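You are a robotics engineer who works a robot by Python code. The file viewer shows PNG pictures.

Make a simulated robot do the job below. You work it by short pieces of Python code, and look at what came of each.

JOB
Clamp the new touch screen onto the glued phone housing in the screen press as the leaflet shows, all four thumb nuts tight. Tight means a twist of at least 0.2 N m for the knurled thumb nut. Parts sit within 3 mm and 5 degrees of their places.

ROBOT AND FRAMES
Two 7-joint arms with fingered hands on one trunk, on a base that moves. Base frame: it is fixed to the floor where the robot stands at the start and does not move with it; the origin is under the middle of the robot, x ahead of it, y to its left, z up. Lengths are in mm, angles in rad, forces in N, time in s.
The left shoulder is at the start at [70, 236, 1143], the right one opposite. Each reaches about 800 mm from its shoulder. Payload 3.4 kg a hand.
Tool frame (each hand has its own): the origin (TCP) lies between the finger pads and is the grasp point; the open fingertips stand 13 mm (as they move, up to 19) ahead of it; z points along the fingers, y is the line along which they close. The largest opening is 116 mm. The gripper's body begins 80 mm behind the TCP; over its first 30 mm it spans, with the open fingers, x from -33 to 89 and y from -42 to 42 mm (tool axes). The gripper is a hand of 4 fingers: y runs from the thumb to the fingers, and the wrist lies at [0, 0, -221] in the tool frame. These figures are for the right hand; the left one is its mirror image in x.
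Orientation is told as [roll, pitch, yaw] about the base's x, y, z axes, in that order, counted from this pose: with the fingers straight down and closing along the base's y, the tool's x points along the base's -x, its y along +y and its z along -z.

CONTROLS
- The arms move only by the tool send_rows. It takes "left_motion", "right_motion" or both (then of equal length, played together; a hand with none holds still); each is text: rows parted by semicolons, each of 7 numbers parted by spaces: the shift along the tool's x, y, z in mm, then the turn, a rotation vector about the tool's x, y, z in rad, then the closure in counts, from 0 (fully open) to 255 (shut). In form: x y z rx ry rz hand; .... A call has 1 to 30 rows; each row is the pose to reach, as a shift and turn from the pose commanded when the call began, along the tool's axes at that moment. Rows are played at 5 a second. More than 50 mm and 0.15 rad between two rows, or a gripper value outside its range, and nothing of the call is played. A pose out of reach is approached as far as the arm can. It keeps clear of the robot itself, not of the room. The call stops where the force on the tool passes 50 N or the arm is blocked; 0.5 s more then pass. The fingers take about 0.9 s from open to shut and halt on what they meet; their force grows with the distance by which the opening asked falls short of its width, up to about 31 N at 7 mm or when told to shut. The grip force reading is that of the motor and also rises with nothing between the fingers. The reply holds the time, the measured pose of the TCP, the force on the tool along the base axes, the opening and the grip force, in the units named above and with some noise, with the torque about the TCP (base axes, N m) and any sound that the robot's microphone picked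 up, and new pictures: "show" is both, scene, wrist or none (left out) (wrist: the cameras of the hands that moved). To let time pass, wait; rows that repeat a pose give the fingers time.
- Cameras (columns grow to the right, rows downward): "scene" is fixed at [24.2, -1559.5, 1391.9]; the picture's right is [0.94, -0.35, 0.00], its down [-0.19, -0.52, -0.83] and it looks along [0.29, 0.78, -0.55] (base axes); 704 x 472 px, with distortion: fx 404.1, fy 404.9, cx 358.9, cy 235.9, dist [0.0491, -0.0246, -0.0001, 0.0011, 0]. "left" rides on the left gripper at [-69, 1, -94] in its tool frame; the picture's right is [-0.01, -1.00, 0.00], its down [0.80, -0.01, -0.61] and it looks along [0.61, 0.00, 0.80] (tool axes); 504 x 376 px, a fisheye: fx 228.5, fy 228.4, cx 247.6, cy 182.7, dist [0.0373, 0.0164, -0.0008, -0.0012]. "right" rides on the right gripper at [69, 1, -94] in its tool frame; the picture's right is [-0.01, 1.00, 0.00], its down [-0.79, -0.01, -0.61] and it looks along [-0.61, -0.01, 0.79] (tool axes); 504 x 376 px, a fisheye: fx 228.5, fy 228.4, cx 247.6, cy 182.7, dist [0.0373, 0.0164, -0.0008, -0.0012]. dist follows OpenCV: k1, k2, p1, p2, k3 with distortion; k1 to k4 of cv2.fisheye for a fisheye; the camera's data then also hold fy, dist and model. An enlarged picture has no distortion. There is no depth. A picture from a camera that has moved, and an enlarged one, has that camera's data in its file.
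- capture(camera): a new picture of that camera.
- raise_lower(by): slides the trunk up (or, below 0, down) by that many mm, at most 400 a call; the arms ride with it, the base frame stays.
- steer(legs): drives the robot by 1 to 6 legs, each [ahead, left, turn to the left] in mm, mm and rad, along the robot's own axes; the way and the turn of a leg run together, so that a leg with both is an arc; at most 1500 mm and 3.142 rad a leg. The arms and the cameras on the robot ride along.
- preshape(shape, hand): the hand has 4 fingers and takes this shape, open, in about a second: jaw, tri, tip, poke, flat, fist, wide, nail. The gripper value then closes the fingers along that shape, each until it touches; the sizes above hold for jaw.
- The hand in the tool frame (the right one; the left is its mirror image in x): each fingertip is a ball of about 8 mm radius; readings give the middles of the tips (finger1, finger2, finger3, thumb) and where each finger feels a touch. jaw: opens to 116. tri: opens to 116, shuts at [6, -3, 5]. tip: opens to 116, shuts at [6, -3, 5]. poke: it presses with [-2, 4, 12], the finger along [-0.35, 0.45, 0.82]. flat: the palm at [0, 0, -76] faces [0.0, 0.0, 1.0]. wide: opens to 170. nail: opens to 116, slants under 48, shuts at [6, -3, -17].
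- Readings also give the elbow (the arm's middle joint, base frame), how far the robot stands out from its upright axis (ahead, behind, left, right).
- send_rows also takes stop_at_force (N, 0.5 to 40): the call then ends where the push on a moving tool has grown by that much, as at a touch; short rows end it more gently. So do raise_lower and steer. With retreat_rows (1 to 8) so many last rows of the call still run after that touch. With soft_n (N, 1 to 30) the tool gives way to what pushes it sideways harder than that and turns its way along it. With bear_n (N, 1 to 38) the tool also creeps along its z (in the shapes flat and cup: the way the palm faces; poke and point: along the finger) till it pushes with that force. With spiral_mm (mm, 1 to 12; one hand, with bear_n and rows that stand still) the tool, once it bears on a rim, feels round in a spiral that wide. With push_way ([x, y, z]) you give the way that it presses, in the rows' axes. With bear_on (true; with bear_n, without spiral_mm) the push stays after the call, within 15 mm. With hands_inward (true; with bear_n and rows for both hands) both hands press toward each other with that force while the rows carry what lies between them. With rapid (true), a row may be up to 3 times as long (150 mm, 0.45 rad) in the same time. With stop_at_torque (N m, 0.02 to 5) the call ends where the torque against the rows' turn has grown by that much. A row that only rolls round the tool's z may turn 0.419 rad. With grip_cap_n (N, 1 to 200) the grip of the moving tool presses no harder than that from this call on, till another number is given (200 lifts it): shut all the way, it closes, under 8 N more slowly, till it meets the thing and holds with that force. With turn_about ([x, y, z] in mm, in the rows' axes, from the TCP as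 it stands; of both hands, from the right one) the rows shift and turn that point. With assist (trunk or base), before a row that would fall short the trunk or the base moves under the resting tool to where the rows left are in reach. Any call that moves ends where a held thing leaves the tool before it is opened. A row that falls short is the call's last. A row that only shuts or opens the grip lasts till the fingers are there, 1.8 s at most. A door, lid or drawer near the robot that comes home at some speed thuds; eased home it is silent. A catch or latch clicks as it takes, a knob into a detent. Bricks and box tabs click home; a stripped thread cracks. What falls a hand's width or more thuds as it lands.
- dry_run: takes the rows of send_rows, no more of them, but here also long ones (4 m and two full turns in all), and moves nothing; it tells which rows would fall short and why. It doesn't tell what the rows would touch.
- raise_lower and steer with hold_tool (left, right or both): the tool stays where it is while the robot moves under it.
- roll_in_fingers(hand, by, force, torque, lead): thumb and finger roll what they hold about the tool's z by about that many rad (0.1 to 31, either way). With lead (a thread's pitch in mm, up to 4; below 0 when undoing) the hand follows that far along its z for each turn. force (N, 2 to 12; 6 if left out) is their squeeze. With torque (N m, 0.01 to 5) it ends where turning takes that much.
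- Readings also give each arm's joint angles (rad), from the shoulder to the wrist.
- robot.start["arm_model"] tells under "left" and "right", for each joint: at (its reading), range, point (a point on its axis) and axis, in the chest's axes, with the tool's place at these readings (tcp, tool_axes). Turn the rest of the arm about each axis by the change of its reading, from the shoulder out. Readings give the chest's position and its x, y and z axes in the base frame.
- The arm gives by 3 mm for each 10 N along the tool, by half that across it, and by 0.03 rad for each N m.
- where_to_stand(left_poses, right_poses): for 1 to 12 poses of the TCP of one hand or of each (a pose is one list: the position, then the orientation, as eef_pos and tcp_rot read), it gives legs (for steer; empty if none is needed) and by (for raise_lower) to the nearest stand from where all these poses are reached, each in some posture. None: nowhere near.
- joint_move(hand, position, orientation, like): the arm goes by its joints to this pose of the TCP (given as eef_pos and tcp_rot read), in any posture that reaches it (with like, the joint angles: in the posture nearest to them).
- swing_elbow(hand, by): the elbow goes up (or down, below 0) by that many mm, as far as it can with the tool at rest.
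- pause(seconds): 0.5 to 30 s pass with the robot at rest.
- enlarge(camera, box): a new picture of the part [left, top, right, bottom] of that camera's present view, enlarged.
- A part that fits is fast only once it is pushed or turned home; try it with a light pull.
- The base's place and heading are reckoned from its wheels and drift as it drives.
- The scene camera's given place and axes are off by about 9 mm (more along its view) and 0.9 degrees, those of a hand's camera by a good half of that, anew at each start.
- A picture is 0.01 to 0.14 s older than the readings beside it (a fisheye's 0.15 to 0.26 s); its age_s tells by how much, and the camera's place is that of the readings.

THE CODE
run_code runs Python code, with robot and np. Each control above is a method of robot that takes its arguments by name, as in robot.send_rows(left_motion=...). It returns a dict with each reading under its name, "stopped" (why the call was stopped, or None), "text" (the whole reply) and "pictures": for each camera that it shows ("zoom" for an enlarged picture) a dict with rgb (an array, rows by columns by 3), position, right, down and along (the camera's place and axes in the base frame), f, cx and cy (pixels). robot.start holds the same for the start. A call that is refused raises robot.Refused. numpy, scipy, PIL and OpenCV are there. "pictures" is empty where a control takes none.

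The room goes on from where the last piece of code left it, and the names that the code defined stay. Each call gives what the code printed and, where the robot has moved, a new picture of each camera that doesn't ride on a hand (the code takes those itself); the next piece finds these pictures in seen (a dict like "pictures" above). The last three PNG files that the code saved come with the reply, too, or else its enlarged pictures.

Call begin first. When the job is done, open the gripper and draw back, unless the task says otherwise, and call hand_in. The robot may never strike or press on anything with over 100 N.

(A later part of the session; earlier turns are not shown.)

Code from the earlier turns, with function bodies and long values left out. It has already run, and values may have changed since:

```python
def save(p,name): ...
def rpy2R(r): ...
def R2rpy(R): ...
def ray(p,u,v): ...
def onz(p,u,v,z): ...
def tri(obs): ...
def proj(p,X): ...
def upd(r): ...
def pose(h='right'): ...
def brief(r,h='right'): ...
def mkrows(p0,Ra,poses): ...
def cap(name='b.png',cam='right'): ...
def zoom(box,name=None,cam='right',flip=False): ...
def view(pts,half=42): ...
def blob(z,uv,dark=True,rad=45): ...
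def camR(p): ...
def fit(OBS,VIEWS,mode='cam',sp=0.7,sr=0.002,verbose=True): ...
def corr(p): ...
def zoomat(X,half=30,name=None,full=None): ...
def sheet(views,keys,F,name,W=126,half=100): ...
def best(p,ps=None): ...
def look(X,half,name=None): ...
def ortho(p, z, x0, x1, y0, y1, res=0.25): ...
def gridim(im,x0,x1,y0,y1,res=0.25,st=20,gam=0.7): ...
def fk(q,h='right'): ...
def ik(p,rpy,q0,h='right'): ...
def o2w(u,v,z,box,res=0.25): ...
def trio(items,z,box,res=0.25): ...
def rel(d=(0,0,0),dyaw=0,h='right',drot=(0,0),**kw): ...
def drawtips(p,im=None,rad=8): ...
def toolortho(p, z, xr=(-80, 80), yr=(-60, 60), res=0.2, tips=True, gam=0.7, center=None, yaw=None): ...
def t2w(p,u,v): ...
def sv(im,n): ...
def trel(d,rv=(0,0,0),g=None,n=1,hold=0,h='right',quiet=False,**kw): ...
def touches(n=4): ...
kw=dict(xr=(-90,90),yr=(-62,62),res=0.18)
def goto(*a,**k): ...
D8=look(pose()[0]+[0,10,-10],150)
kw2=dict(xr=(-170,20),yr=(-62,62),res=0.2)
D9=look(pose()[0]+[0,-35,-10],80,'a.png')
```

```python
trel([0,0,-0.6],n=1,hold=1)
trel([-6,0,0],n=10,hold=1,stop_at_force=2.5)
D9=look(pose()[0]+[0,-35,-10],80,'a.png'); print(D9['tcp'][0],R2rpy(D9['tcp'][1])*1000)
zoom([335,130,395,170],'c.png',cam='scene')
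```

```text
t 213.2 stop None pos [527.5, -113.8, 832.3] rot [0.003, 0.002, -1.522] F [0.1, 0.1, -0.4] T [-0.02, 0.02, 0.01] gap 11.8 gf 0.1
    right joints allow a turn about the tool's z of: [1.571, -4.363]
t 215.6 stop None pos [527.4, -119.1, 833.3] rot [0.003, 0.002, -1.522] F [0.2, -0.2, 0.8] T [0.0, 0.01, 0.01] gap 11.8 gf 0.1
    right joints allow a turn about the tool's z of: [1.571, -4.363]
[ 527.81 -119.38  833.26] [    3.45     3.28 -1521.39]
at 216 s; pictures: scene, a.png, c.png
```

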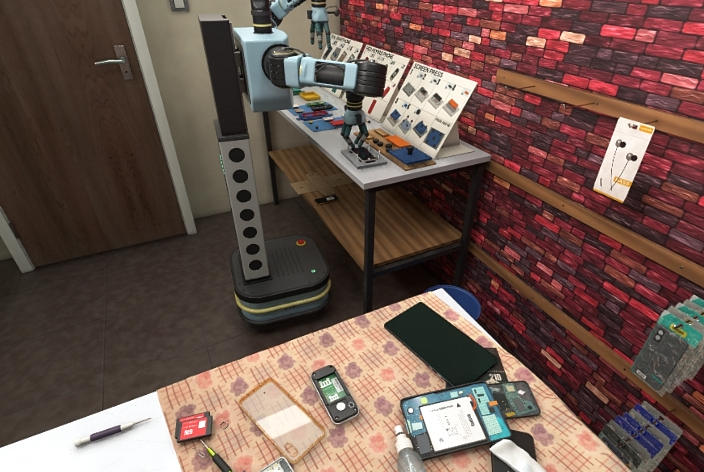

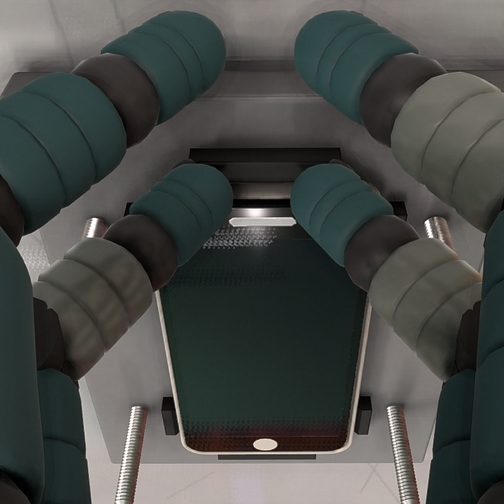

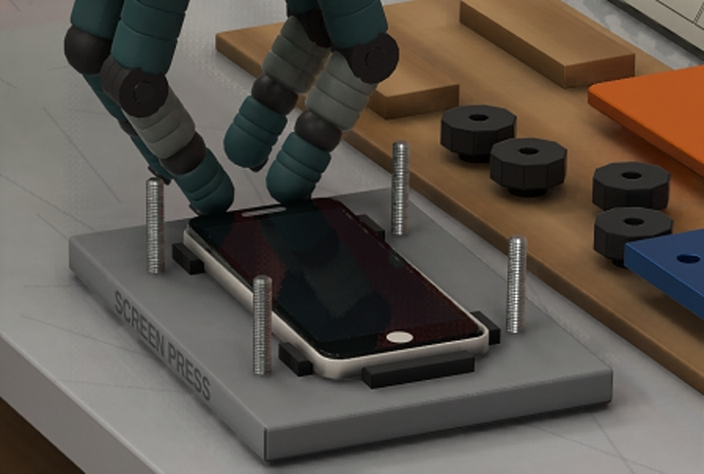

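```python
trel([3,0,-35],n=4)
goto([533,-200,875],None,g=60,hold=2)
E1=look([533.4,-200,822],115,'a.png'); print(E1['tcp'][0],R2rpy(E1['tcp'][1])*1000)
sv(toolortho(E1,822.7,tips=False,xr=(-80,70),yr=(-50,50),res=0.15),'b.png')
zoom([340,138,388,170],'c.png',cam='scene')
```

```text
t 217.4 stop None pos [526.8, -116.9, 867.4] rot [0.003, 0.002, -1.522] F [-1.2, 0.0, 0.6] T [0.02, -0.01, 0.0] gap 11.8 gf 0.0
    right joints allow a turn about the tool's z of: [1.571, -4.363]
t 218.9 stop None pos [534.6, -198.7, 875.3] rot [0.003, 0.004, -1.522] F [0.3, -0.1, -0.9] T [-0.02, -0.01, -0.02] gap 87.8 gf 0.2
    right joints allow a turn about the tool's z of: [1.745, -4.189]
[ 534.26 -199.81  876.  ] [    3.34     2.61 -1521.83]
at 219 s; pictures: scene, a.png, b.png, c.png
```

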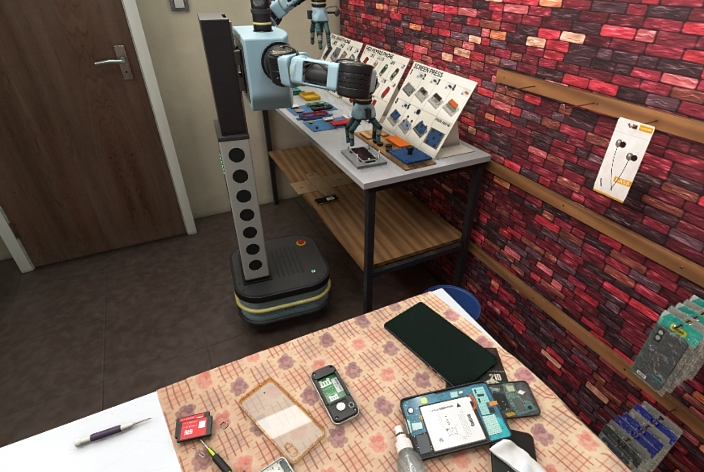

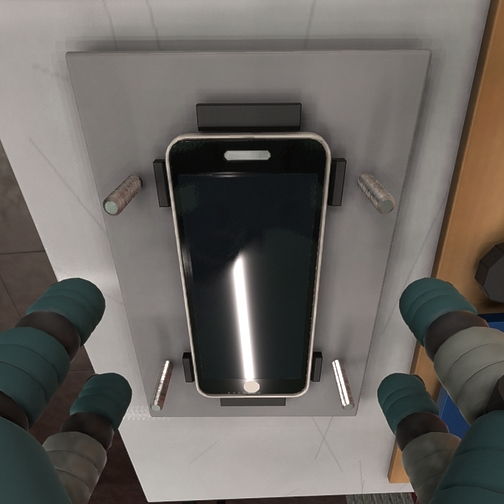

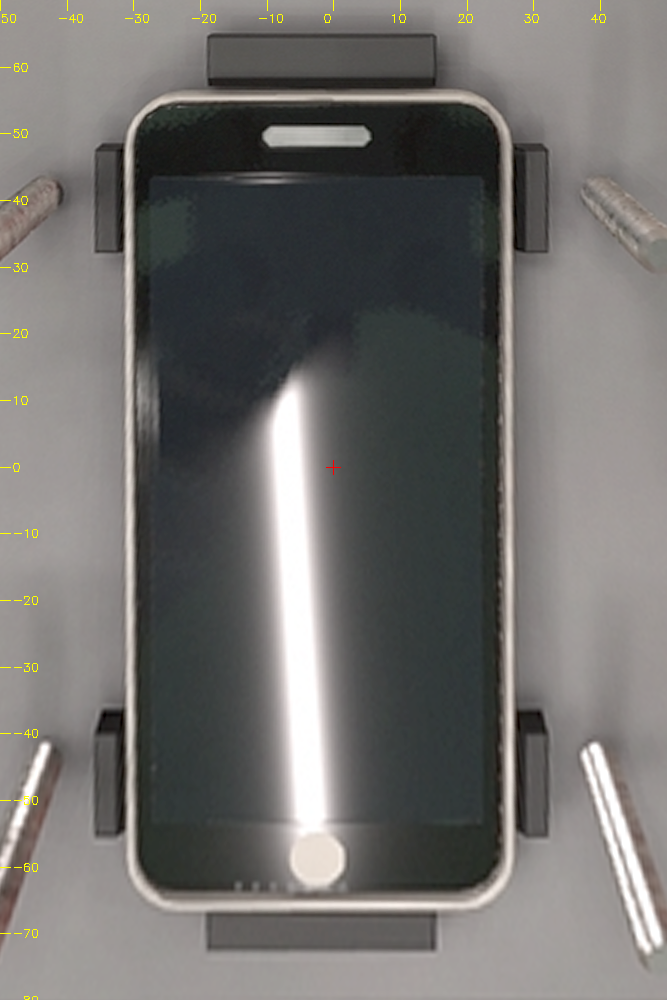

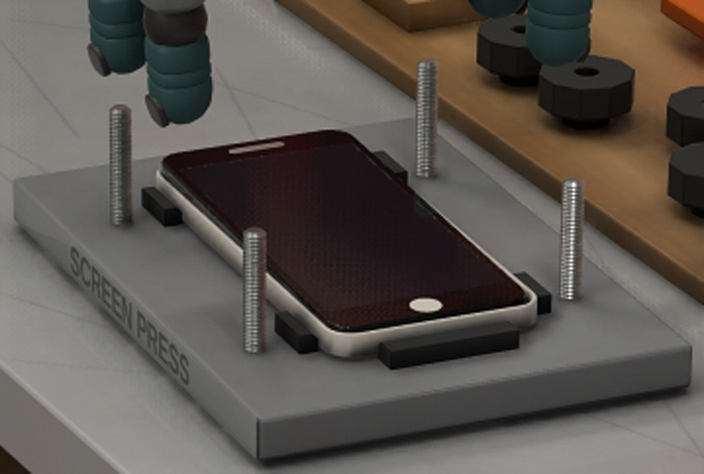

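```python
trel([84.6,-2.0,10],g=228,n=4,hold=2)
trel([0,0,28],n=8,stop_at_force=2)
r=trel([0,0,8],n=10,stop_at_force=1.8)
D9=look(pose()[0]+[0,-35,-10],60,'a.png'); print(D9['tcp'][0],R2rpy(D9['tcp'][1])*1000)
zoom([340,138,388,170],'c.png',cam='scene')
```

```text
t 221.2 stop None pos [528.3, -114.3, 867.1] rot [0.003, 0.002, -1.522] F [0.4, 0.0, 0.6] T [0.0, -0.01, -0.01] gap 12.8 gf 0.0
    right joints allow a turn about the tool's z of: [1.571, -4.363]
t 223.3 stop None pos [529.0, -115.2, 838.4] rot [0.003, 0.002, -1.522] F [0.9, 0.0, 0.2] T [0.0, 0.04, -0.02] gap 13.2 gf 0.0
    right joints allow a turn about the tool's z of: [1.571, -4.363]
t 225.8 stop stopped in row 10 (right hand): the force on the tool changed by as much as was asked; the commanded pose now lies on the row's line, as far along as the tool got pos [527.1, -115.2, 832.7] rot [0.002, 0.001, -1.522] F [0.4, -0.1, 2.9] T [-0.04, 0.01, 0.0] gap 12.7 gf 0.2
    right joints allow a turn about the tool's z of: [1.571, -4.363] | stopped in row 10 (right hand): the force on the tool changed by as much as was asked; the commanded pose now lies on the row's line, as far along as the tool got | right_touch: [-, [-22.4, 14.7, 13.8], [-21.5, -14.6, 13.7], -]
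[ 528.25 -115.49  833.99] [    3.54     1.06 -1522.06]
at 226 s; pictures: scene, a.png, c.png
```

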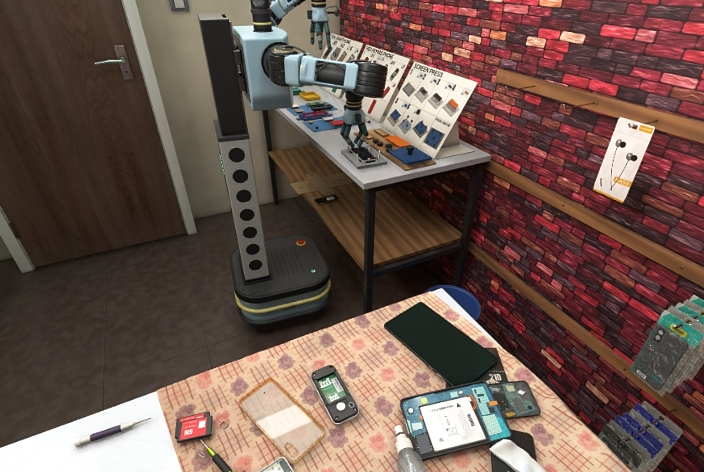

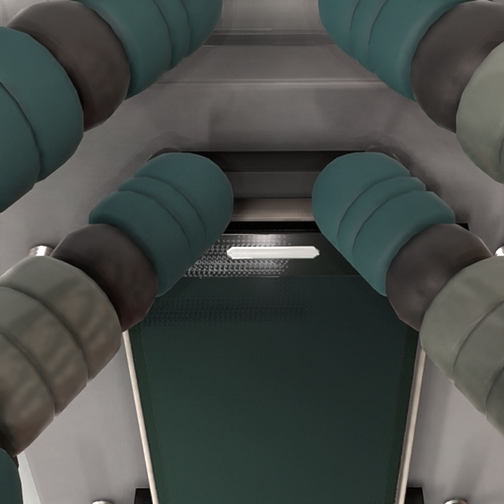

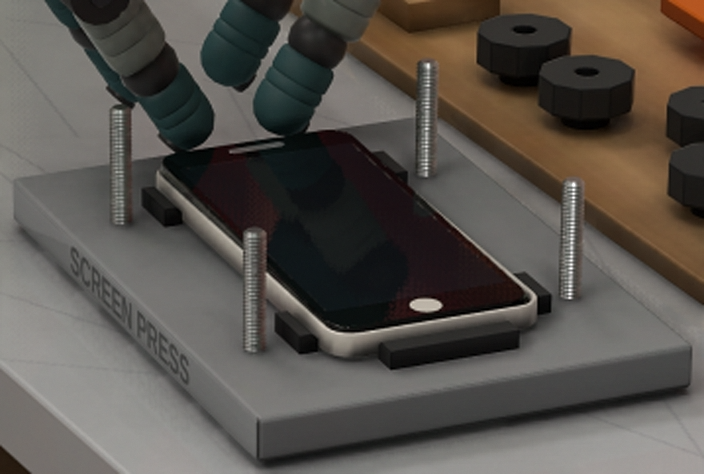

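```python
trel([0,0,-1.3],n=1,hold=2)
trel([-6,0,0],n=14,hold=1,stop_at_force=2.5)
D9=look(pose()[0]+[0,-35,-10],60,'a.png'); print(D9['tcp'][0],R2rpy(D9['tcp'][1])*1000)
zoom([340,138,388,170],'c.png',cam='scene')
```

```text
t 227.1 stop None pos [527.7, -116.4, 835.4] rot [0.003, 0.002, -1.522] F [-0.7, 0.7, 0.8] T [0.02, 0.01, 0.0] gap 12.6 gf 0.0
    right joints allow a turn about the tool's z of: [1.571, -4.363]
t 230.9 stop stopped in row 15 (right hand): the force on the tool changed by as much as was asked; the commanded pose now lies on the row's line, as far along as the tool got pos [528.3, -119.7, 834.5] rot [0.003, 0.002, -1.522] F [0.2, 1.2, 0.8] T [0.03, 0.0, 0.0] gap 13.5 gf 0.1
    right joints allow a turn about the tool's z of: [1.571, -4.363] | stopped in row 15 (right hand): the force on the tool changed by as much as was asked; the commanded pose now lies on the row's line, as far along as the tool got | right_touch: [-, [-23.0, 15.8, 12.8], -, -]
[ 529.44 -120.39  834.45] [    3.42     3.46 -1521.97]
at 231 s; pictures: scene, a.png, c.png
```

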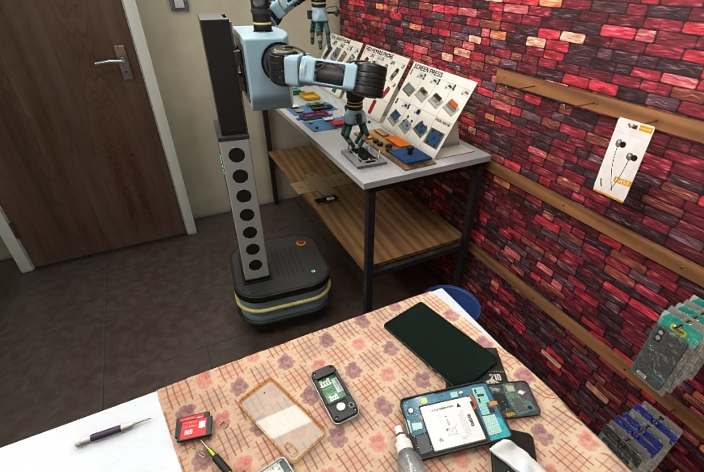

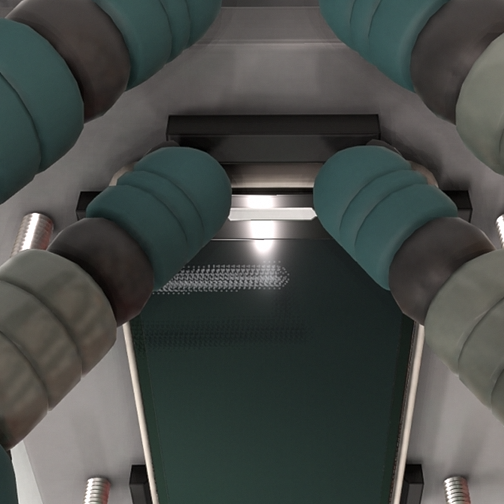

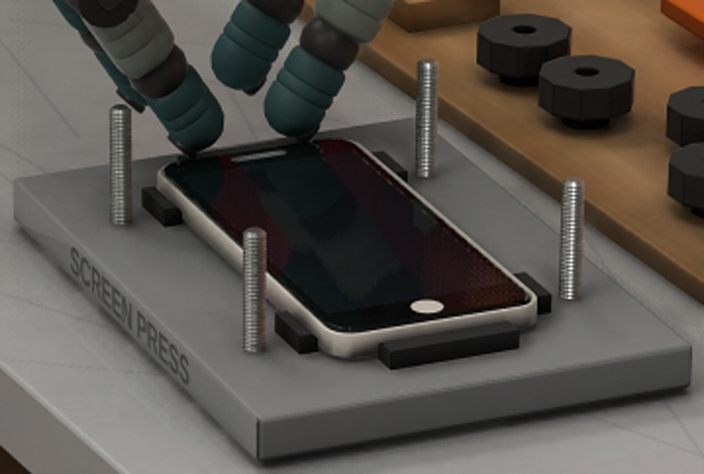

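```python
trel([2,0,-38],n=4)
goto([533,-200,875],None,g=100,hold=2)
E1=look([533.4,-200,822],115); print(E1['tcp'][0],R2rpy(E1['tcp'][1])*1000)
sv(toolortho(E1,822.3,tips=False,xr=(-80,70),yr=(-50,50),res=0.15),'a.png')
goto([600,-150,900],None)
goto([713,-115,900],[0,0.002,-1.463],step=25)
goto([713,-115,858],[0,0.002,-1.463],step=15,hold=2)
E2=look([713,-120,820],140,'b.png'); print(E2['tcp'][0],R2rpy(E2['tcp'][1])*1000)
sv(toolortho(E2,820.5,xr=(-90,70),yr=(-80,55),res=0.18),'c.png')
```

```text
t 232.6 stop None pos [527.9, -119.4, 872.0] rot [0.003, 0.004, -1.522] F [-0.8, -0.6, -0.1] T [0.03, -0.01, -0.01] gap 12.8 gf 0.1
    right joints allow a turn about the tool's z of: [1.571, -4.363]
t 233.9 stop None pos [533.0, -201.3, 875.4] rot [0.003, 0.004, -1.522] F [0.9, 0.2, 0.9] T [0.0, -0.03, 0.0] gap 70.3 gf 0.0
    right joints allow a turn about the tool's z of: [1.745, -4.189]
[ 533.44 -202.26  875.34] [    3.14     2.48 -1522.24]
t 235.6 stop None pos [598.6, -148.0, 901.1] rot [0.002, 0.002, -1.522] F [0.1, -0.7, 0.3] T [-0.01, 0.01, 0.03] gap 70.3 gf 0.1
    right joints allow a turn about the tool's z of: [1.745, -4.014]
t 237.2 stop None pos [712.4, -115.5, 899.8] rot [0.002, 0.002, -1.464] F [0.3, 0.5, -0.9] T [0.0, 0.0, 0.01] gap 70.4 gf 0.1
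    right joints allow a turn about the tool's z of: [2.094, -3.84]
t 238.3 stop None pos [715.6, -115.4, 857.1] rot [0.004, 0.002, -1.464] F [0.0, 0.4, 0.4] T [-0.01, 0.02, -0.01] gap 70.4 gf 0.0
    right joints allow a turn about the tool's z of: [2.094, -3.665]
[ 715.64 -115.89  858.44] [    5.14     2.15 -1464.87]
at 239 s; pictures: scene, a.png, b.png, c.png
```

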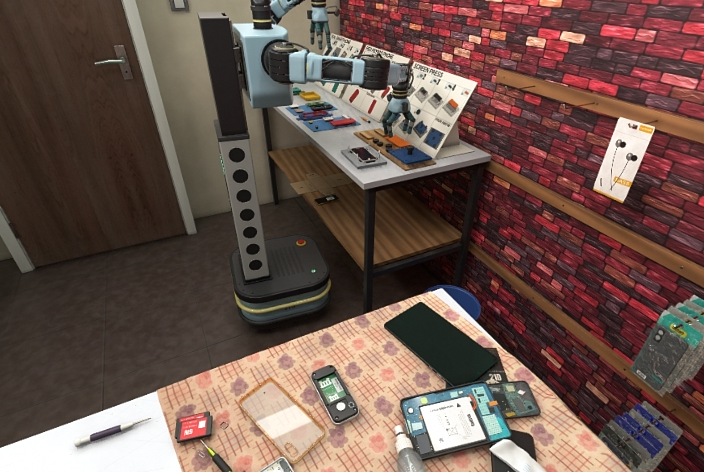

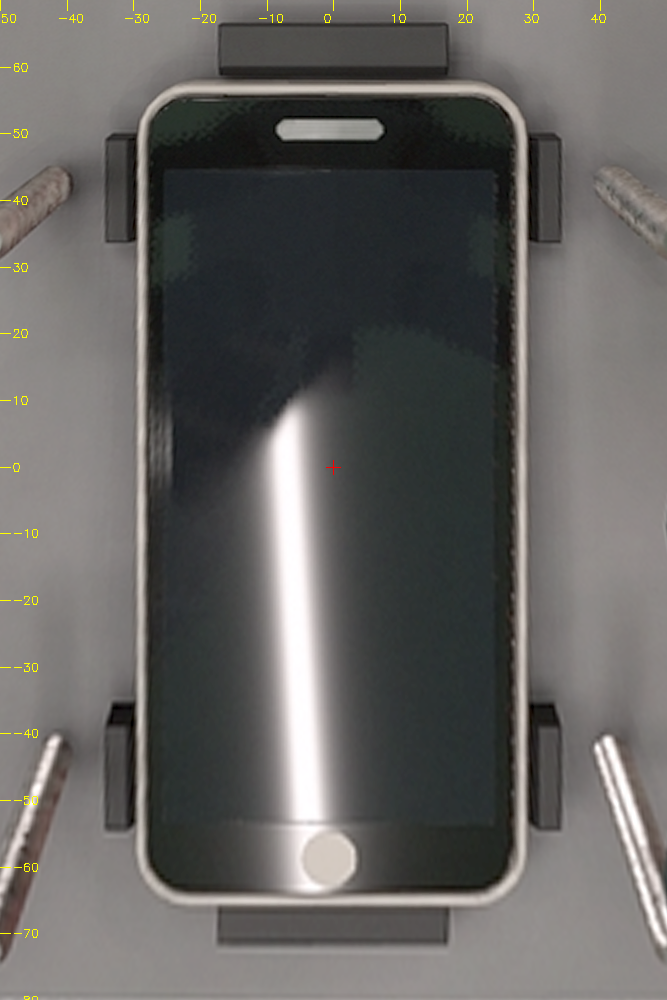

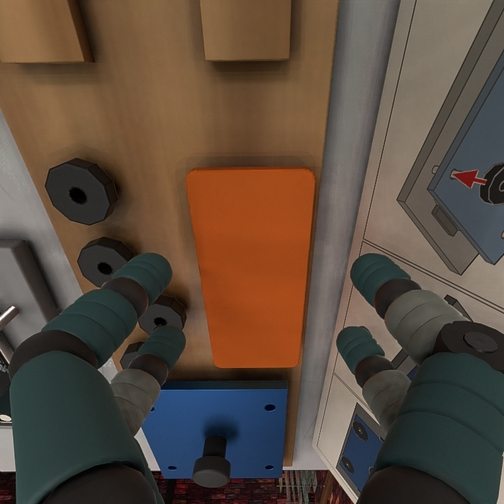

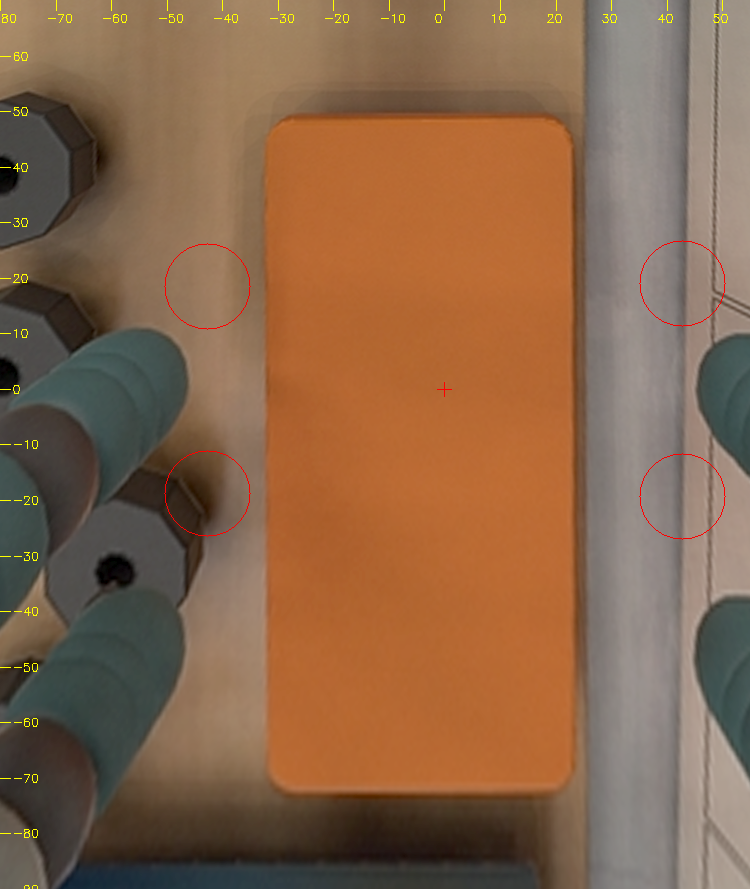

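```python
trel([2,-4.4,20],g=121,n=5,hold=2,stop_at_force=3)
E3=look([711,-118,821],150,'a.png'); print(E3['tcp'][0],R2rpy(E3['tcp'][1])*1000)
sv(toolortho(E3,E3['tcp'][0][2]-17.9,xr=(-90,70),yr=(-80,55),res=0.18),'c.png')
```

```text
t 240.3 stop None pos [711.7, -112.4, 836.7] rot [0.003, 0.002, -1.464] F [0.2, 0.9, 0.2] T [-0.01, -0.01, 0.0] gap 60.5 gf 0.1
    right joints allow a turn about the tool's z of: [2.094, -3.84]
[ 711.84 -113.28  836.8 ] [    4.29     1.66 -1464.81]
at 241 s; pictures: scene, a.png, c.png
```

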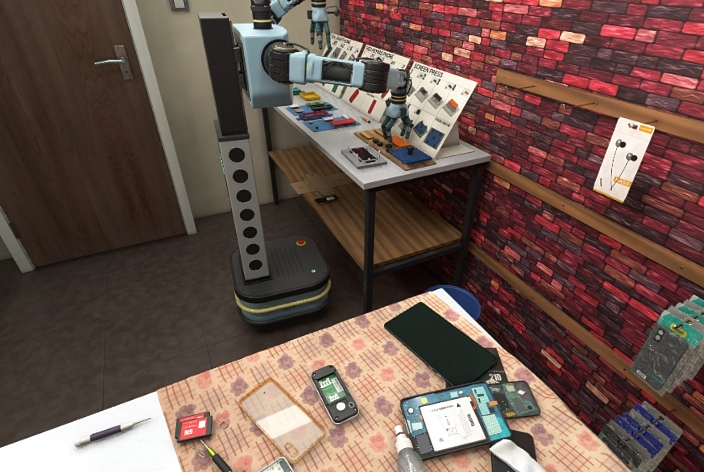

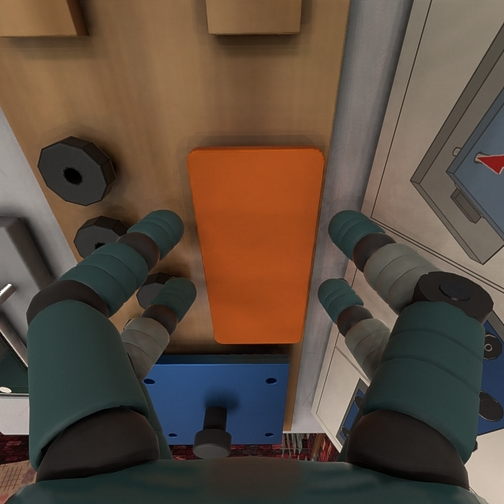

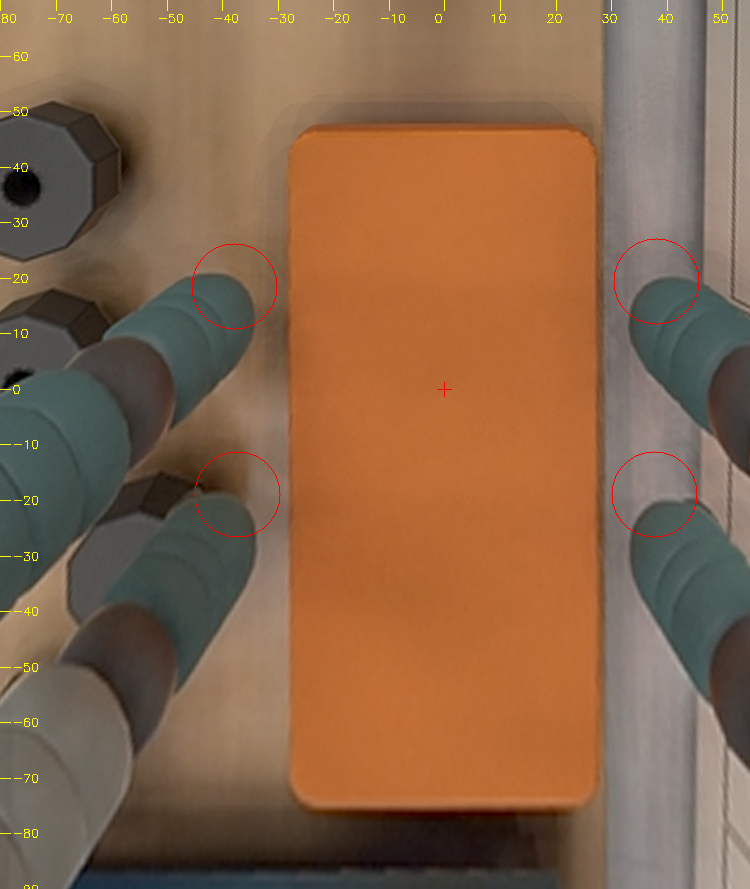

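```python
trel([0,0,14.4],n=10,hold=2,stop_at_force=2.5)
trel([0,0,0],g=133,n=1,hold=1,grip_cap_n=12)
r=trel([0,0,0],g=165,n=1,hold=3,grip_cap_n=12); print(r['right_fingertips'])
E4=look([711,-118,821],150,'a.png'); print(E4['tcp'][0],R2rpy(E4['tcp'][1])*1000)
sv(toolortho(E4,E4['tcp'][0][2]-3.5,xr=(-90,70),yr=(-55,55),res=0.18),'b.png')
zoom([370,122,430,162],'c.png',cam='scene')
```

```text
t 243.4 stop None pos [711.4, -112.6, 822.8] rot [0.005, 0.002, -1.464] F [0.0, 0.9, -0.7] T [-0.02, 0.01, 0.0] gap 60.5 gf 0.0
    right joints allow a turn about the tool's z of: [2.094, -3.84]
t 244.2 stop None pos [711.0, -112.5, 822.4] rot [0.005, 0.002, -1.464] F [-0.5, 0.7, -0.1] T [-0.01, 0.01, 0.04] gap 55.0 gf 0.1
    right joints allow a turn about the tool's z of: [2.094, -3.84]
t 245.2 stop None pos [711.1, -112.4, 822.4] rot [0.005, 0.002, -1.464] F [-0.2, 0.3, 0.3] T [0.0, 0.0, 0.04] gap 49.8 gf 12.4
    right joints allow a turn about the tool's z of: [2.094, -3.84] | right_touch: [[19.1, 27.5, 3.9], [-19.6, 27.9, 4.4], [-18.6, -27.7, 5.0], [19.9, -26.4, 4.3]]
[[18.2, 33.3, 4.2], [-18.9, 33.2, 5.0], [-18.5, -31.7, 5.0], [18.6, -32.1, 4.5]]
[ 711.76 -113.    822.88] [    5.22     1.95 -1463.93]
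at 246 s; pictures: scene, a.png, b.png, c.png
```

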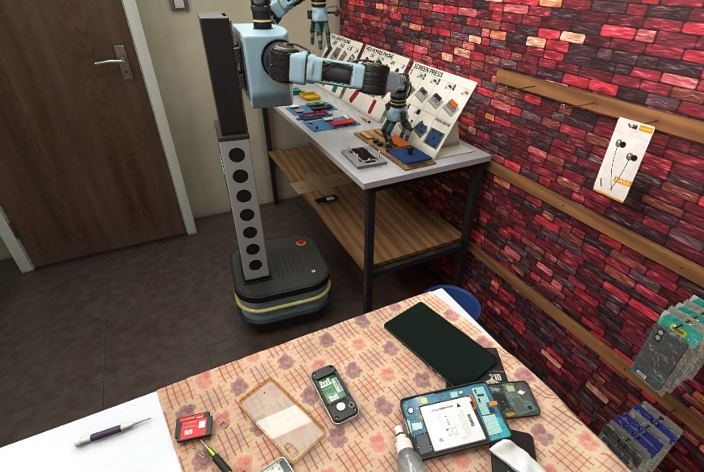

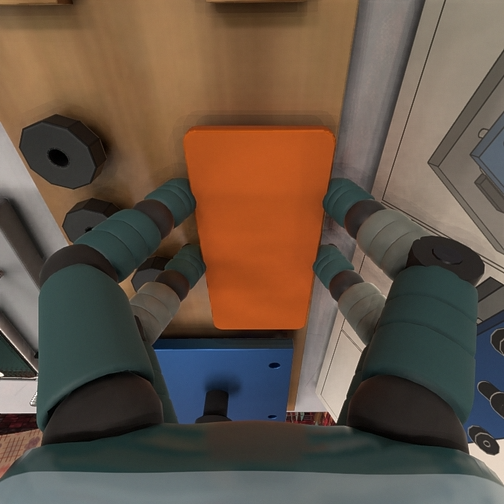

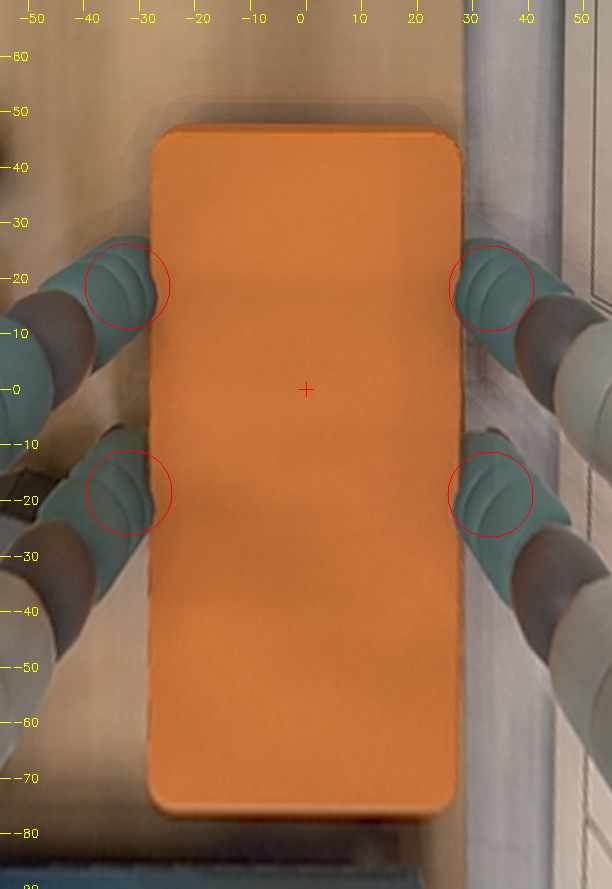

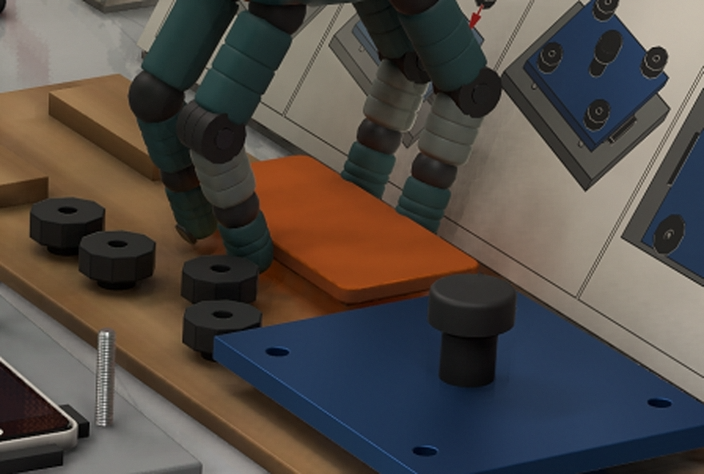

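```python
trel([0,0,-1.5],n=1,hold=1)
trel([11,0,0],n=5,hold=1)
trel([0,0,1.5],n=2,hold=1)
trel([0,0,0],g=119,n=1,hold=2)
trel([-11,0,0],n=5,hold=1,stop_at_force=3)
trel([0,0,0],g=133,n=1,hold=1,grip_cap_n=12)
r=trel([0,0,0],g=165,n=1,hold=3,grip_cap_n=12); print(r['right_fingertips'])
r=trel([0,0,-12],n=5,hold=2)
E4=look(pose()[0],150,'a.png'); print(E4['tcp'][0],R2rpy(E4['tcp'][1])*1000)
sv(toolortho(E4,E4['tcp'][0][2]-2.8,xr=(-80,70),yr=(-55,55),res=0.18),'b.png')
zoom([370,122,430,162],'c.png',cam='scene')
```

```text
t 246.7 stop None pos [711.9, -114.3, 823.5] rot [0.005, 0.002, -1.464] F [0.7, 0.5, 0.2] T [0.01, -0.03, 0.0] gap 49.8 gf 12.2
    right joints allow a turn about the tool's z of: [2.094, -3.84] | right_touch: [[19.6, 28.2, 4.1], [-19.2, 28.1, 4.8], [-19.1, -26.2, 5.3], [19.1, -27.4, 3.6]]
t 248.0 stop None pos [710.1, -102.2, 824.3] rot [0.005, 0.002, -1.464] F [-0.7, 0.2, 0.4] T [0.0, 0.04, 0.01] gap 49.8 gf 12.3
    right joints allow a turn about the tool's z of: [2.094, -3.84] | right_touch: [[19.8, 28.4, 4.0], [-18.6, 27.3, 4.8], [-19.7, -27.1, 5.6], [19.4, -26.9, 3.8]]
t 248.8 stop None pos [711.1, -102.8, 822.9] rot [0.005, 0.002, -1.464] F [-0.6, -0.1, 0.1] T [0.0, 0.02, 0.03] gap 49.8 gf 11.8
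    right joints allow a turn about the tool's z of: [2.094, -3.84] | right_touch: [[19.3, 28.4, 4.2], [-19.2, 27.9, 5.3], [-19.6, -26.7, 5.4], [19.1, -27.0, 3.8]]
t 250.1 stop None pos [711.1, -102.8, 823.0] rot [0.005, 0.002, -1.464] F [0.1, 1.1, -0.9] T [0.02, -0.02, -0.01] gap 61.9 gf 0.1
    right joints allow a turn about the tool's z of: [2.094, -3.84]
t 251.6 stop None pos [711.0, -112.9, 822.3] rot [-0.006, 0.006, -1.464] F [-0.3, 0.4, -0.1] T [-0.02, 0.04, -0.01] gap 61.9 gf 0.0
    right joints allow a turn about the tool's z of: [2.094, -3.84]
t 252.9 stop None pos [711.0, -112.8, 822.2] rot [-0.004, 0.006, -1.464] F [0.0, -0.1, 0.4] T [0.0, 0.02, -0.01] gap 55.9 gf 0.0
    right joints allow a turn about the tool's z of: [2.094, -3.84]
t 254.3 stop None pos [711.0, -112.9, 822.2] rot [-0.004, 0.006, -1.464] F [-0.3, 0.7, 0.3] T [-0.01, 0.03, 0.03] gap 50.0 gf 11.8
    right joints allow a turn about the tool's z of: [2.094, -3.84] | right_touch: [[19.6, 27.9, 4.9], [-19.2, 27.7, 5.2], [-18.6, -27.2, 5.1], [19.3, -26.7, 4.4]]
[[19.2, 32.4, 4.7], [-18.7, 32.6, 5.0], [-19.5, -32.3, 4.8], [19.1, -31.8, 3.3]]
t 255.8 stop None pos [709.4, -113.2, 834.2] rot [-0.004, 0.006, -1.464] F [1.1, -0.4, -0.3] T [0.01, -0.03, -0.01] gap 50.0 gf 12.1
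    right joints allow a turn about the tool's z of: [2.094, -3.84] | right_touch: [[19.0, 27.7, 5.0], [-18.6, 27.8, 4.5], [-18.1, -26.9, 5.1], [19.0, -27.5, 3.4]]
[ 710.28 -112.86  834.35] [   -3.7      5.53 -1464.28]
at 256 s; pictures: scene, a.png, b.png, c.png
```

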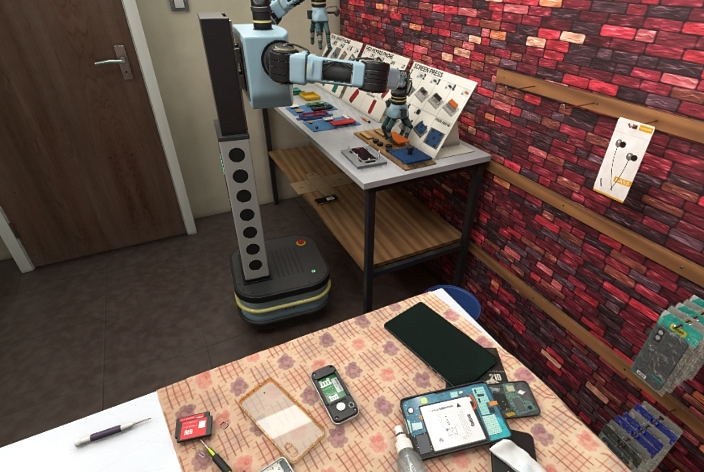

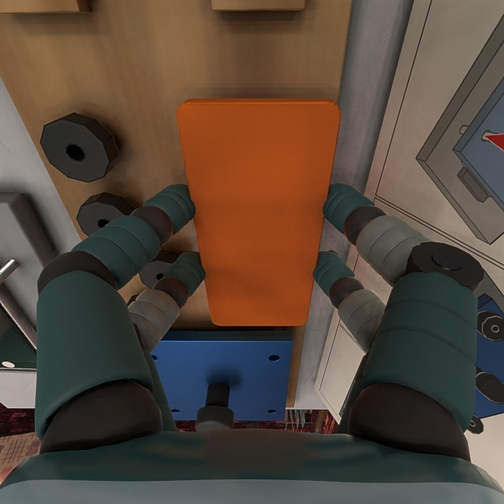

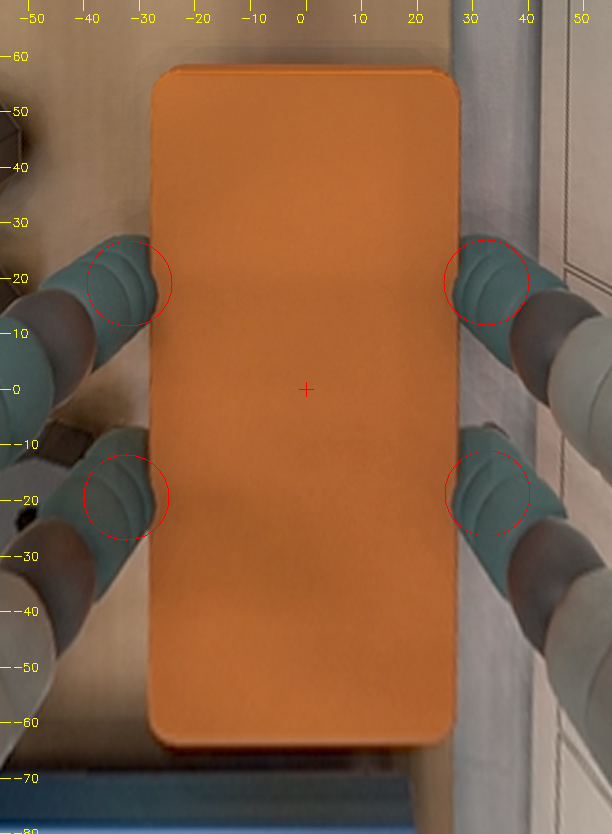

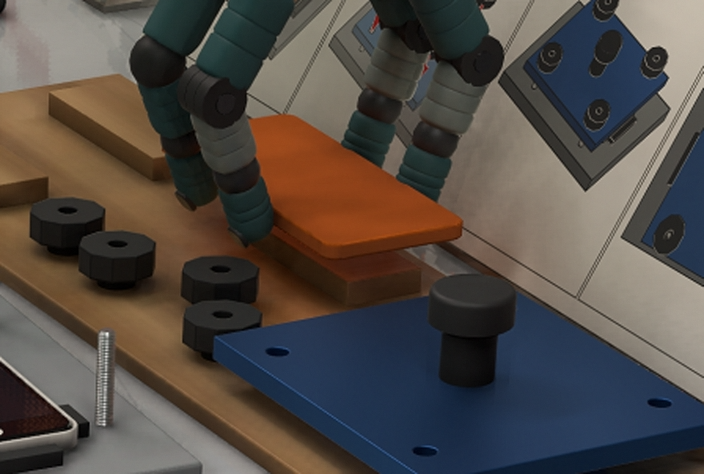

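```python
trel([0,0,-38],n=6)
goto([533.3,-202.5,872],[0,0.002,-1.519],step=12)
goto([533.3,-202.5,844],[0,0.002,-1.519],step=7,hold=2)
E5=look(pose()[0]+[0,10,-10],150,'a.png'); print(E5['tcp'][0],R2rpy(E5['tcp'][1])*1000)
sv(toolortho(E5,E5['tcp'][0][2]-2.8,**kw),'b.png');sv(toolortho(E5,815.5,**kw),'c.png')
```

```text
t 258.0 stop None pos [710.7, -113.3, 872.7] rot [-0.004, 0.006, -1.464] F [0.5, 0.4, 0.2] T [0.01, 0.0, -0.02] gap 50.0 gf 12.0
    right joints allow a turn about the tool's z of: [2.094, -3.84] | right_touch: [[19.3, 28.1, 4.7], [-19.6, 28.3, 4.6], [-19.0, -26.7, 4.8], [19.4, -27.0, 4.2]]
t 261.9 stop None pos [534.1, -202.6, 873.2] rot [0.008, 0.004, -1.511] F [-0.1, 0.2, -0.5] T [0.03, -0.02, -0.01] gap 50.0 gf 12.0
    right joints allow a turn about the tool's z of: [1.745, -4.189] | right_touch: [[19.5, 27.8, 5.1], [-18.8, 27.4, 5.3], [-18.8, -27.1, 5.7], [19.3, -27.0, 3.0]]
t 263.6 stop None pos [532.8, -203.7, 843.0] rot [0.002, 0.002, -1.521] F [0.5, 0.3, 0.9] T [-0.02, -0.04, 0.01] gap 50.0 gf 11.9
    right joints allow a turn about the tool's z of: [1.745, -4.189] | right_touch: [[18.9, 27.9, 5.5], [-19.1, 27.0, 5.0], [-19.2, -27.0, 5.4], [19.3, -27.2, 3.5]]
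[ 533.27 -203.51  842.27] [    2.26     2.65 -1520.62]
at 264 s; pictures: scene, a.png, b.png, c.png
```

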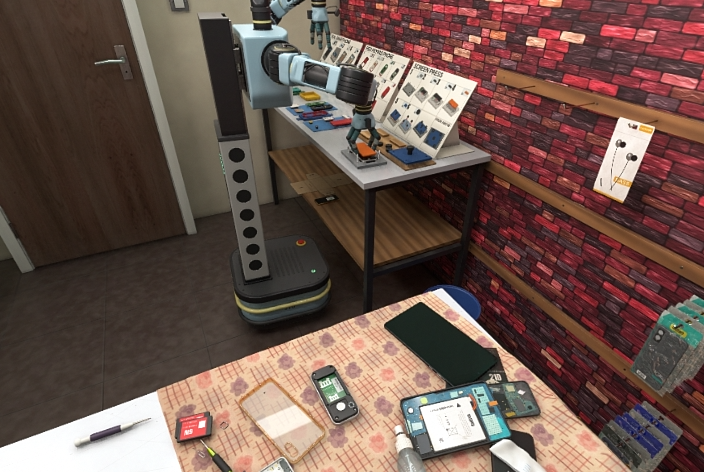

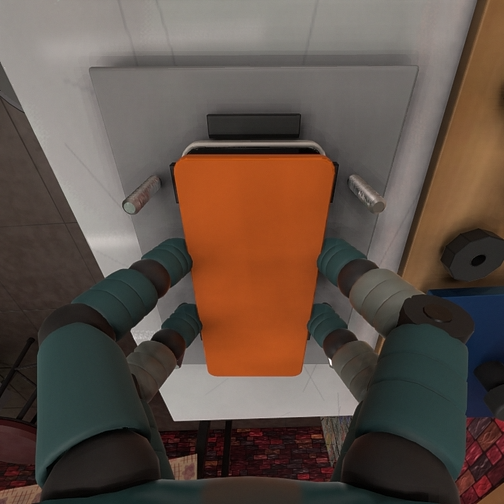

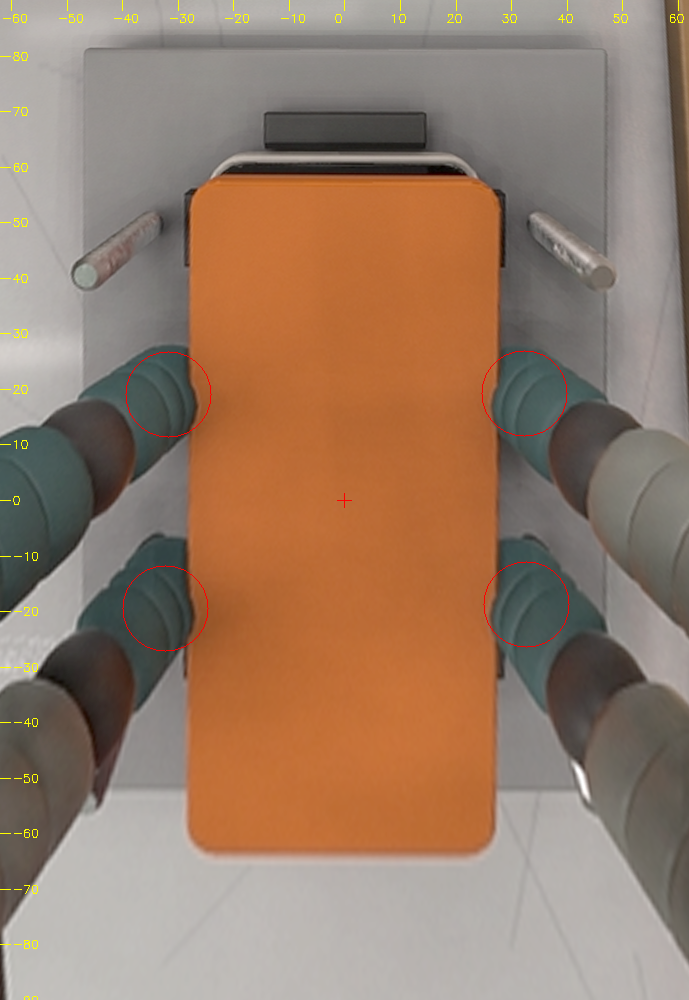

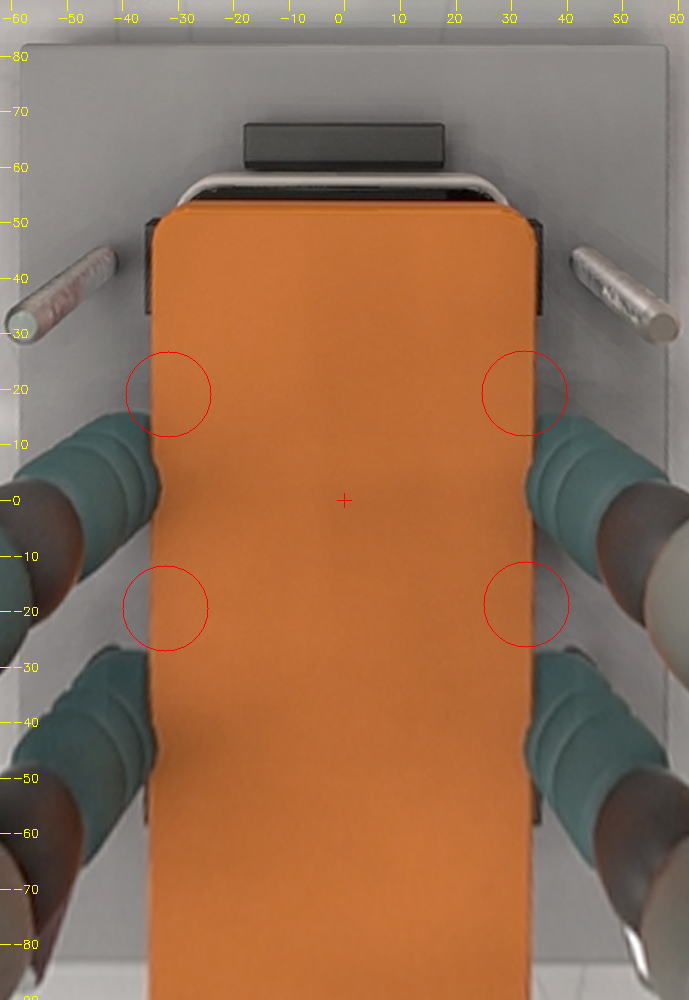

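```python
trel([2.2,0.3,3],n=2,hold=1)
r=trel([0,0,12],n=14,stop_at_force=4)
zoom([340,138,388,170],'a.png',cam='scene')
trel([0,0,0],g=146,n=1,hold=1)
trel([0,0,0],g=134,n=1,hold=1)
trel([0,0,0],g=115,n=1,hold=1)
trel([0,0,-40],n=6,hold=1)
E6=look([533.4,-200,822],115); print(E6['tcp'][0],R2rpy(E6['tcp'][1])*1000)
sv(toolortho(E6,826.3,tips=False,xr=(-80,70),yr=(-60,60),res=0.16),'b.png')
zoom([340,138,388,170],'c.png',cam='scene')
```

```text
t 265.1 stop None pos [532.8, -200.6, 838.1] rot [0.002, 0.002, -1.521] F [-0.7, -0.5, 0.0] T [0.0, 0.0, -0.01] gap 50.0 gf 11.6
    right joints allow a turn about the tool's z of: [1.745, -4.189] | right_touch: [[19.6, 28.9, 4.7], [-19.2, 28.5, 5.4], [-19.5, -26.5, 5.4], [18.9, -27.0, 3.7]]
t 268.4 stop stopped in row 14 (right hand): the force on the tool changed by as much as was asked; the commanded pose now lies on the row's line, as far along as the tool got pos [533.1, -200.8, 829.1] rot [0.002, 0.002, -1.521] F [-0.4, 0.4, 2.6] T [0.02, 0.02, 0.05] gap 48.9 gf 12.2
    right joints allow a turn about the tool's z of: [1.745, -4.189] | stopped in row 14 (right hand): the force on the tool changed by as much as was asked; the commanded pose now lies on the row's line, as far along as the tool got | right_touch: [[19.5, 27.6, 4.6], [-18.9, 27.6, 4.9], [-18.6, -28.3, 5.4], [18.5, -28.1, 4.9]]
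t 270.4 stop None pos [533.2, -200.5, 830.1] rot [0.002, 0.002, -1.521] F [-0.1, -0.7, 1.0] T [0.02, 0.03, -0.03] gap 50.6 gf 4.8
    right joints allow a turn about the tool's z of: [1.745, -4.189] | right_touch: [[18.6, 27.2, 4.6], [-19.6, 27.1, 4.8], [-19.2, -28.3, 5.6], [19.0, -28.6, 4.7]]
t 271.1 stop None pos [533.2, -200.5, 829.7] rot [0.002, 0.002, -1.521] F [0.3, 0.0, 0.5] T [0.02, -0.06, 0.0] gap 54.4 gf 0.0
    right joints allow a turn about the tool's z of: [1.745, -4.189]
t 271.9 stop None pos [533.2, -200.5, 829.7] rot [0.002, 0.002, -1.521] F [-0.4, 0.5, -0.1] T [-0.02, 0.0, -0.02] gap 62.9 gf 0.1
    right joints allow a turn about the tool's z of: [1.745, -4.189]
t 273.7 stop None pos [533.0, -199.1, 869.8] rot [-0.004, -0.001, -1.522] F [-0.5, 0.0, 0.1] T [0.04, 0.0, -0.01] gap 62.6 gf 0.1
    right joints allow a turn about the tool's z of: [1.745, -4.189]
[ 533.36 -199.99  869.71] [   -6.57    -1.87 -1522.17]
at 274 s; pictures: scene, a.png, b.png, c.png
```

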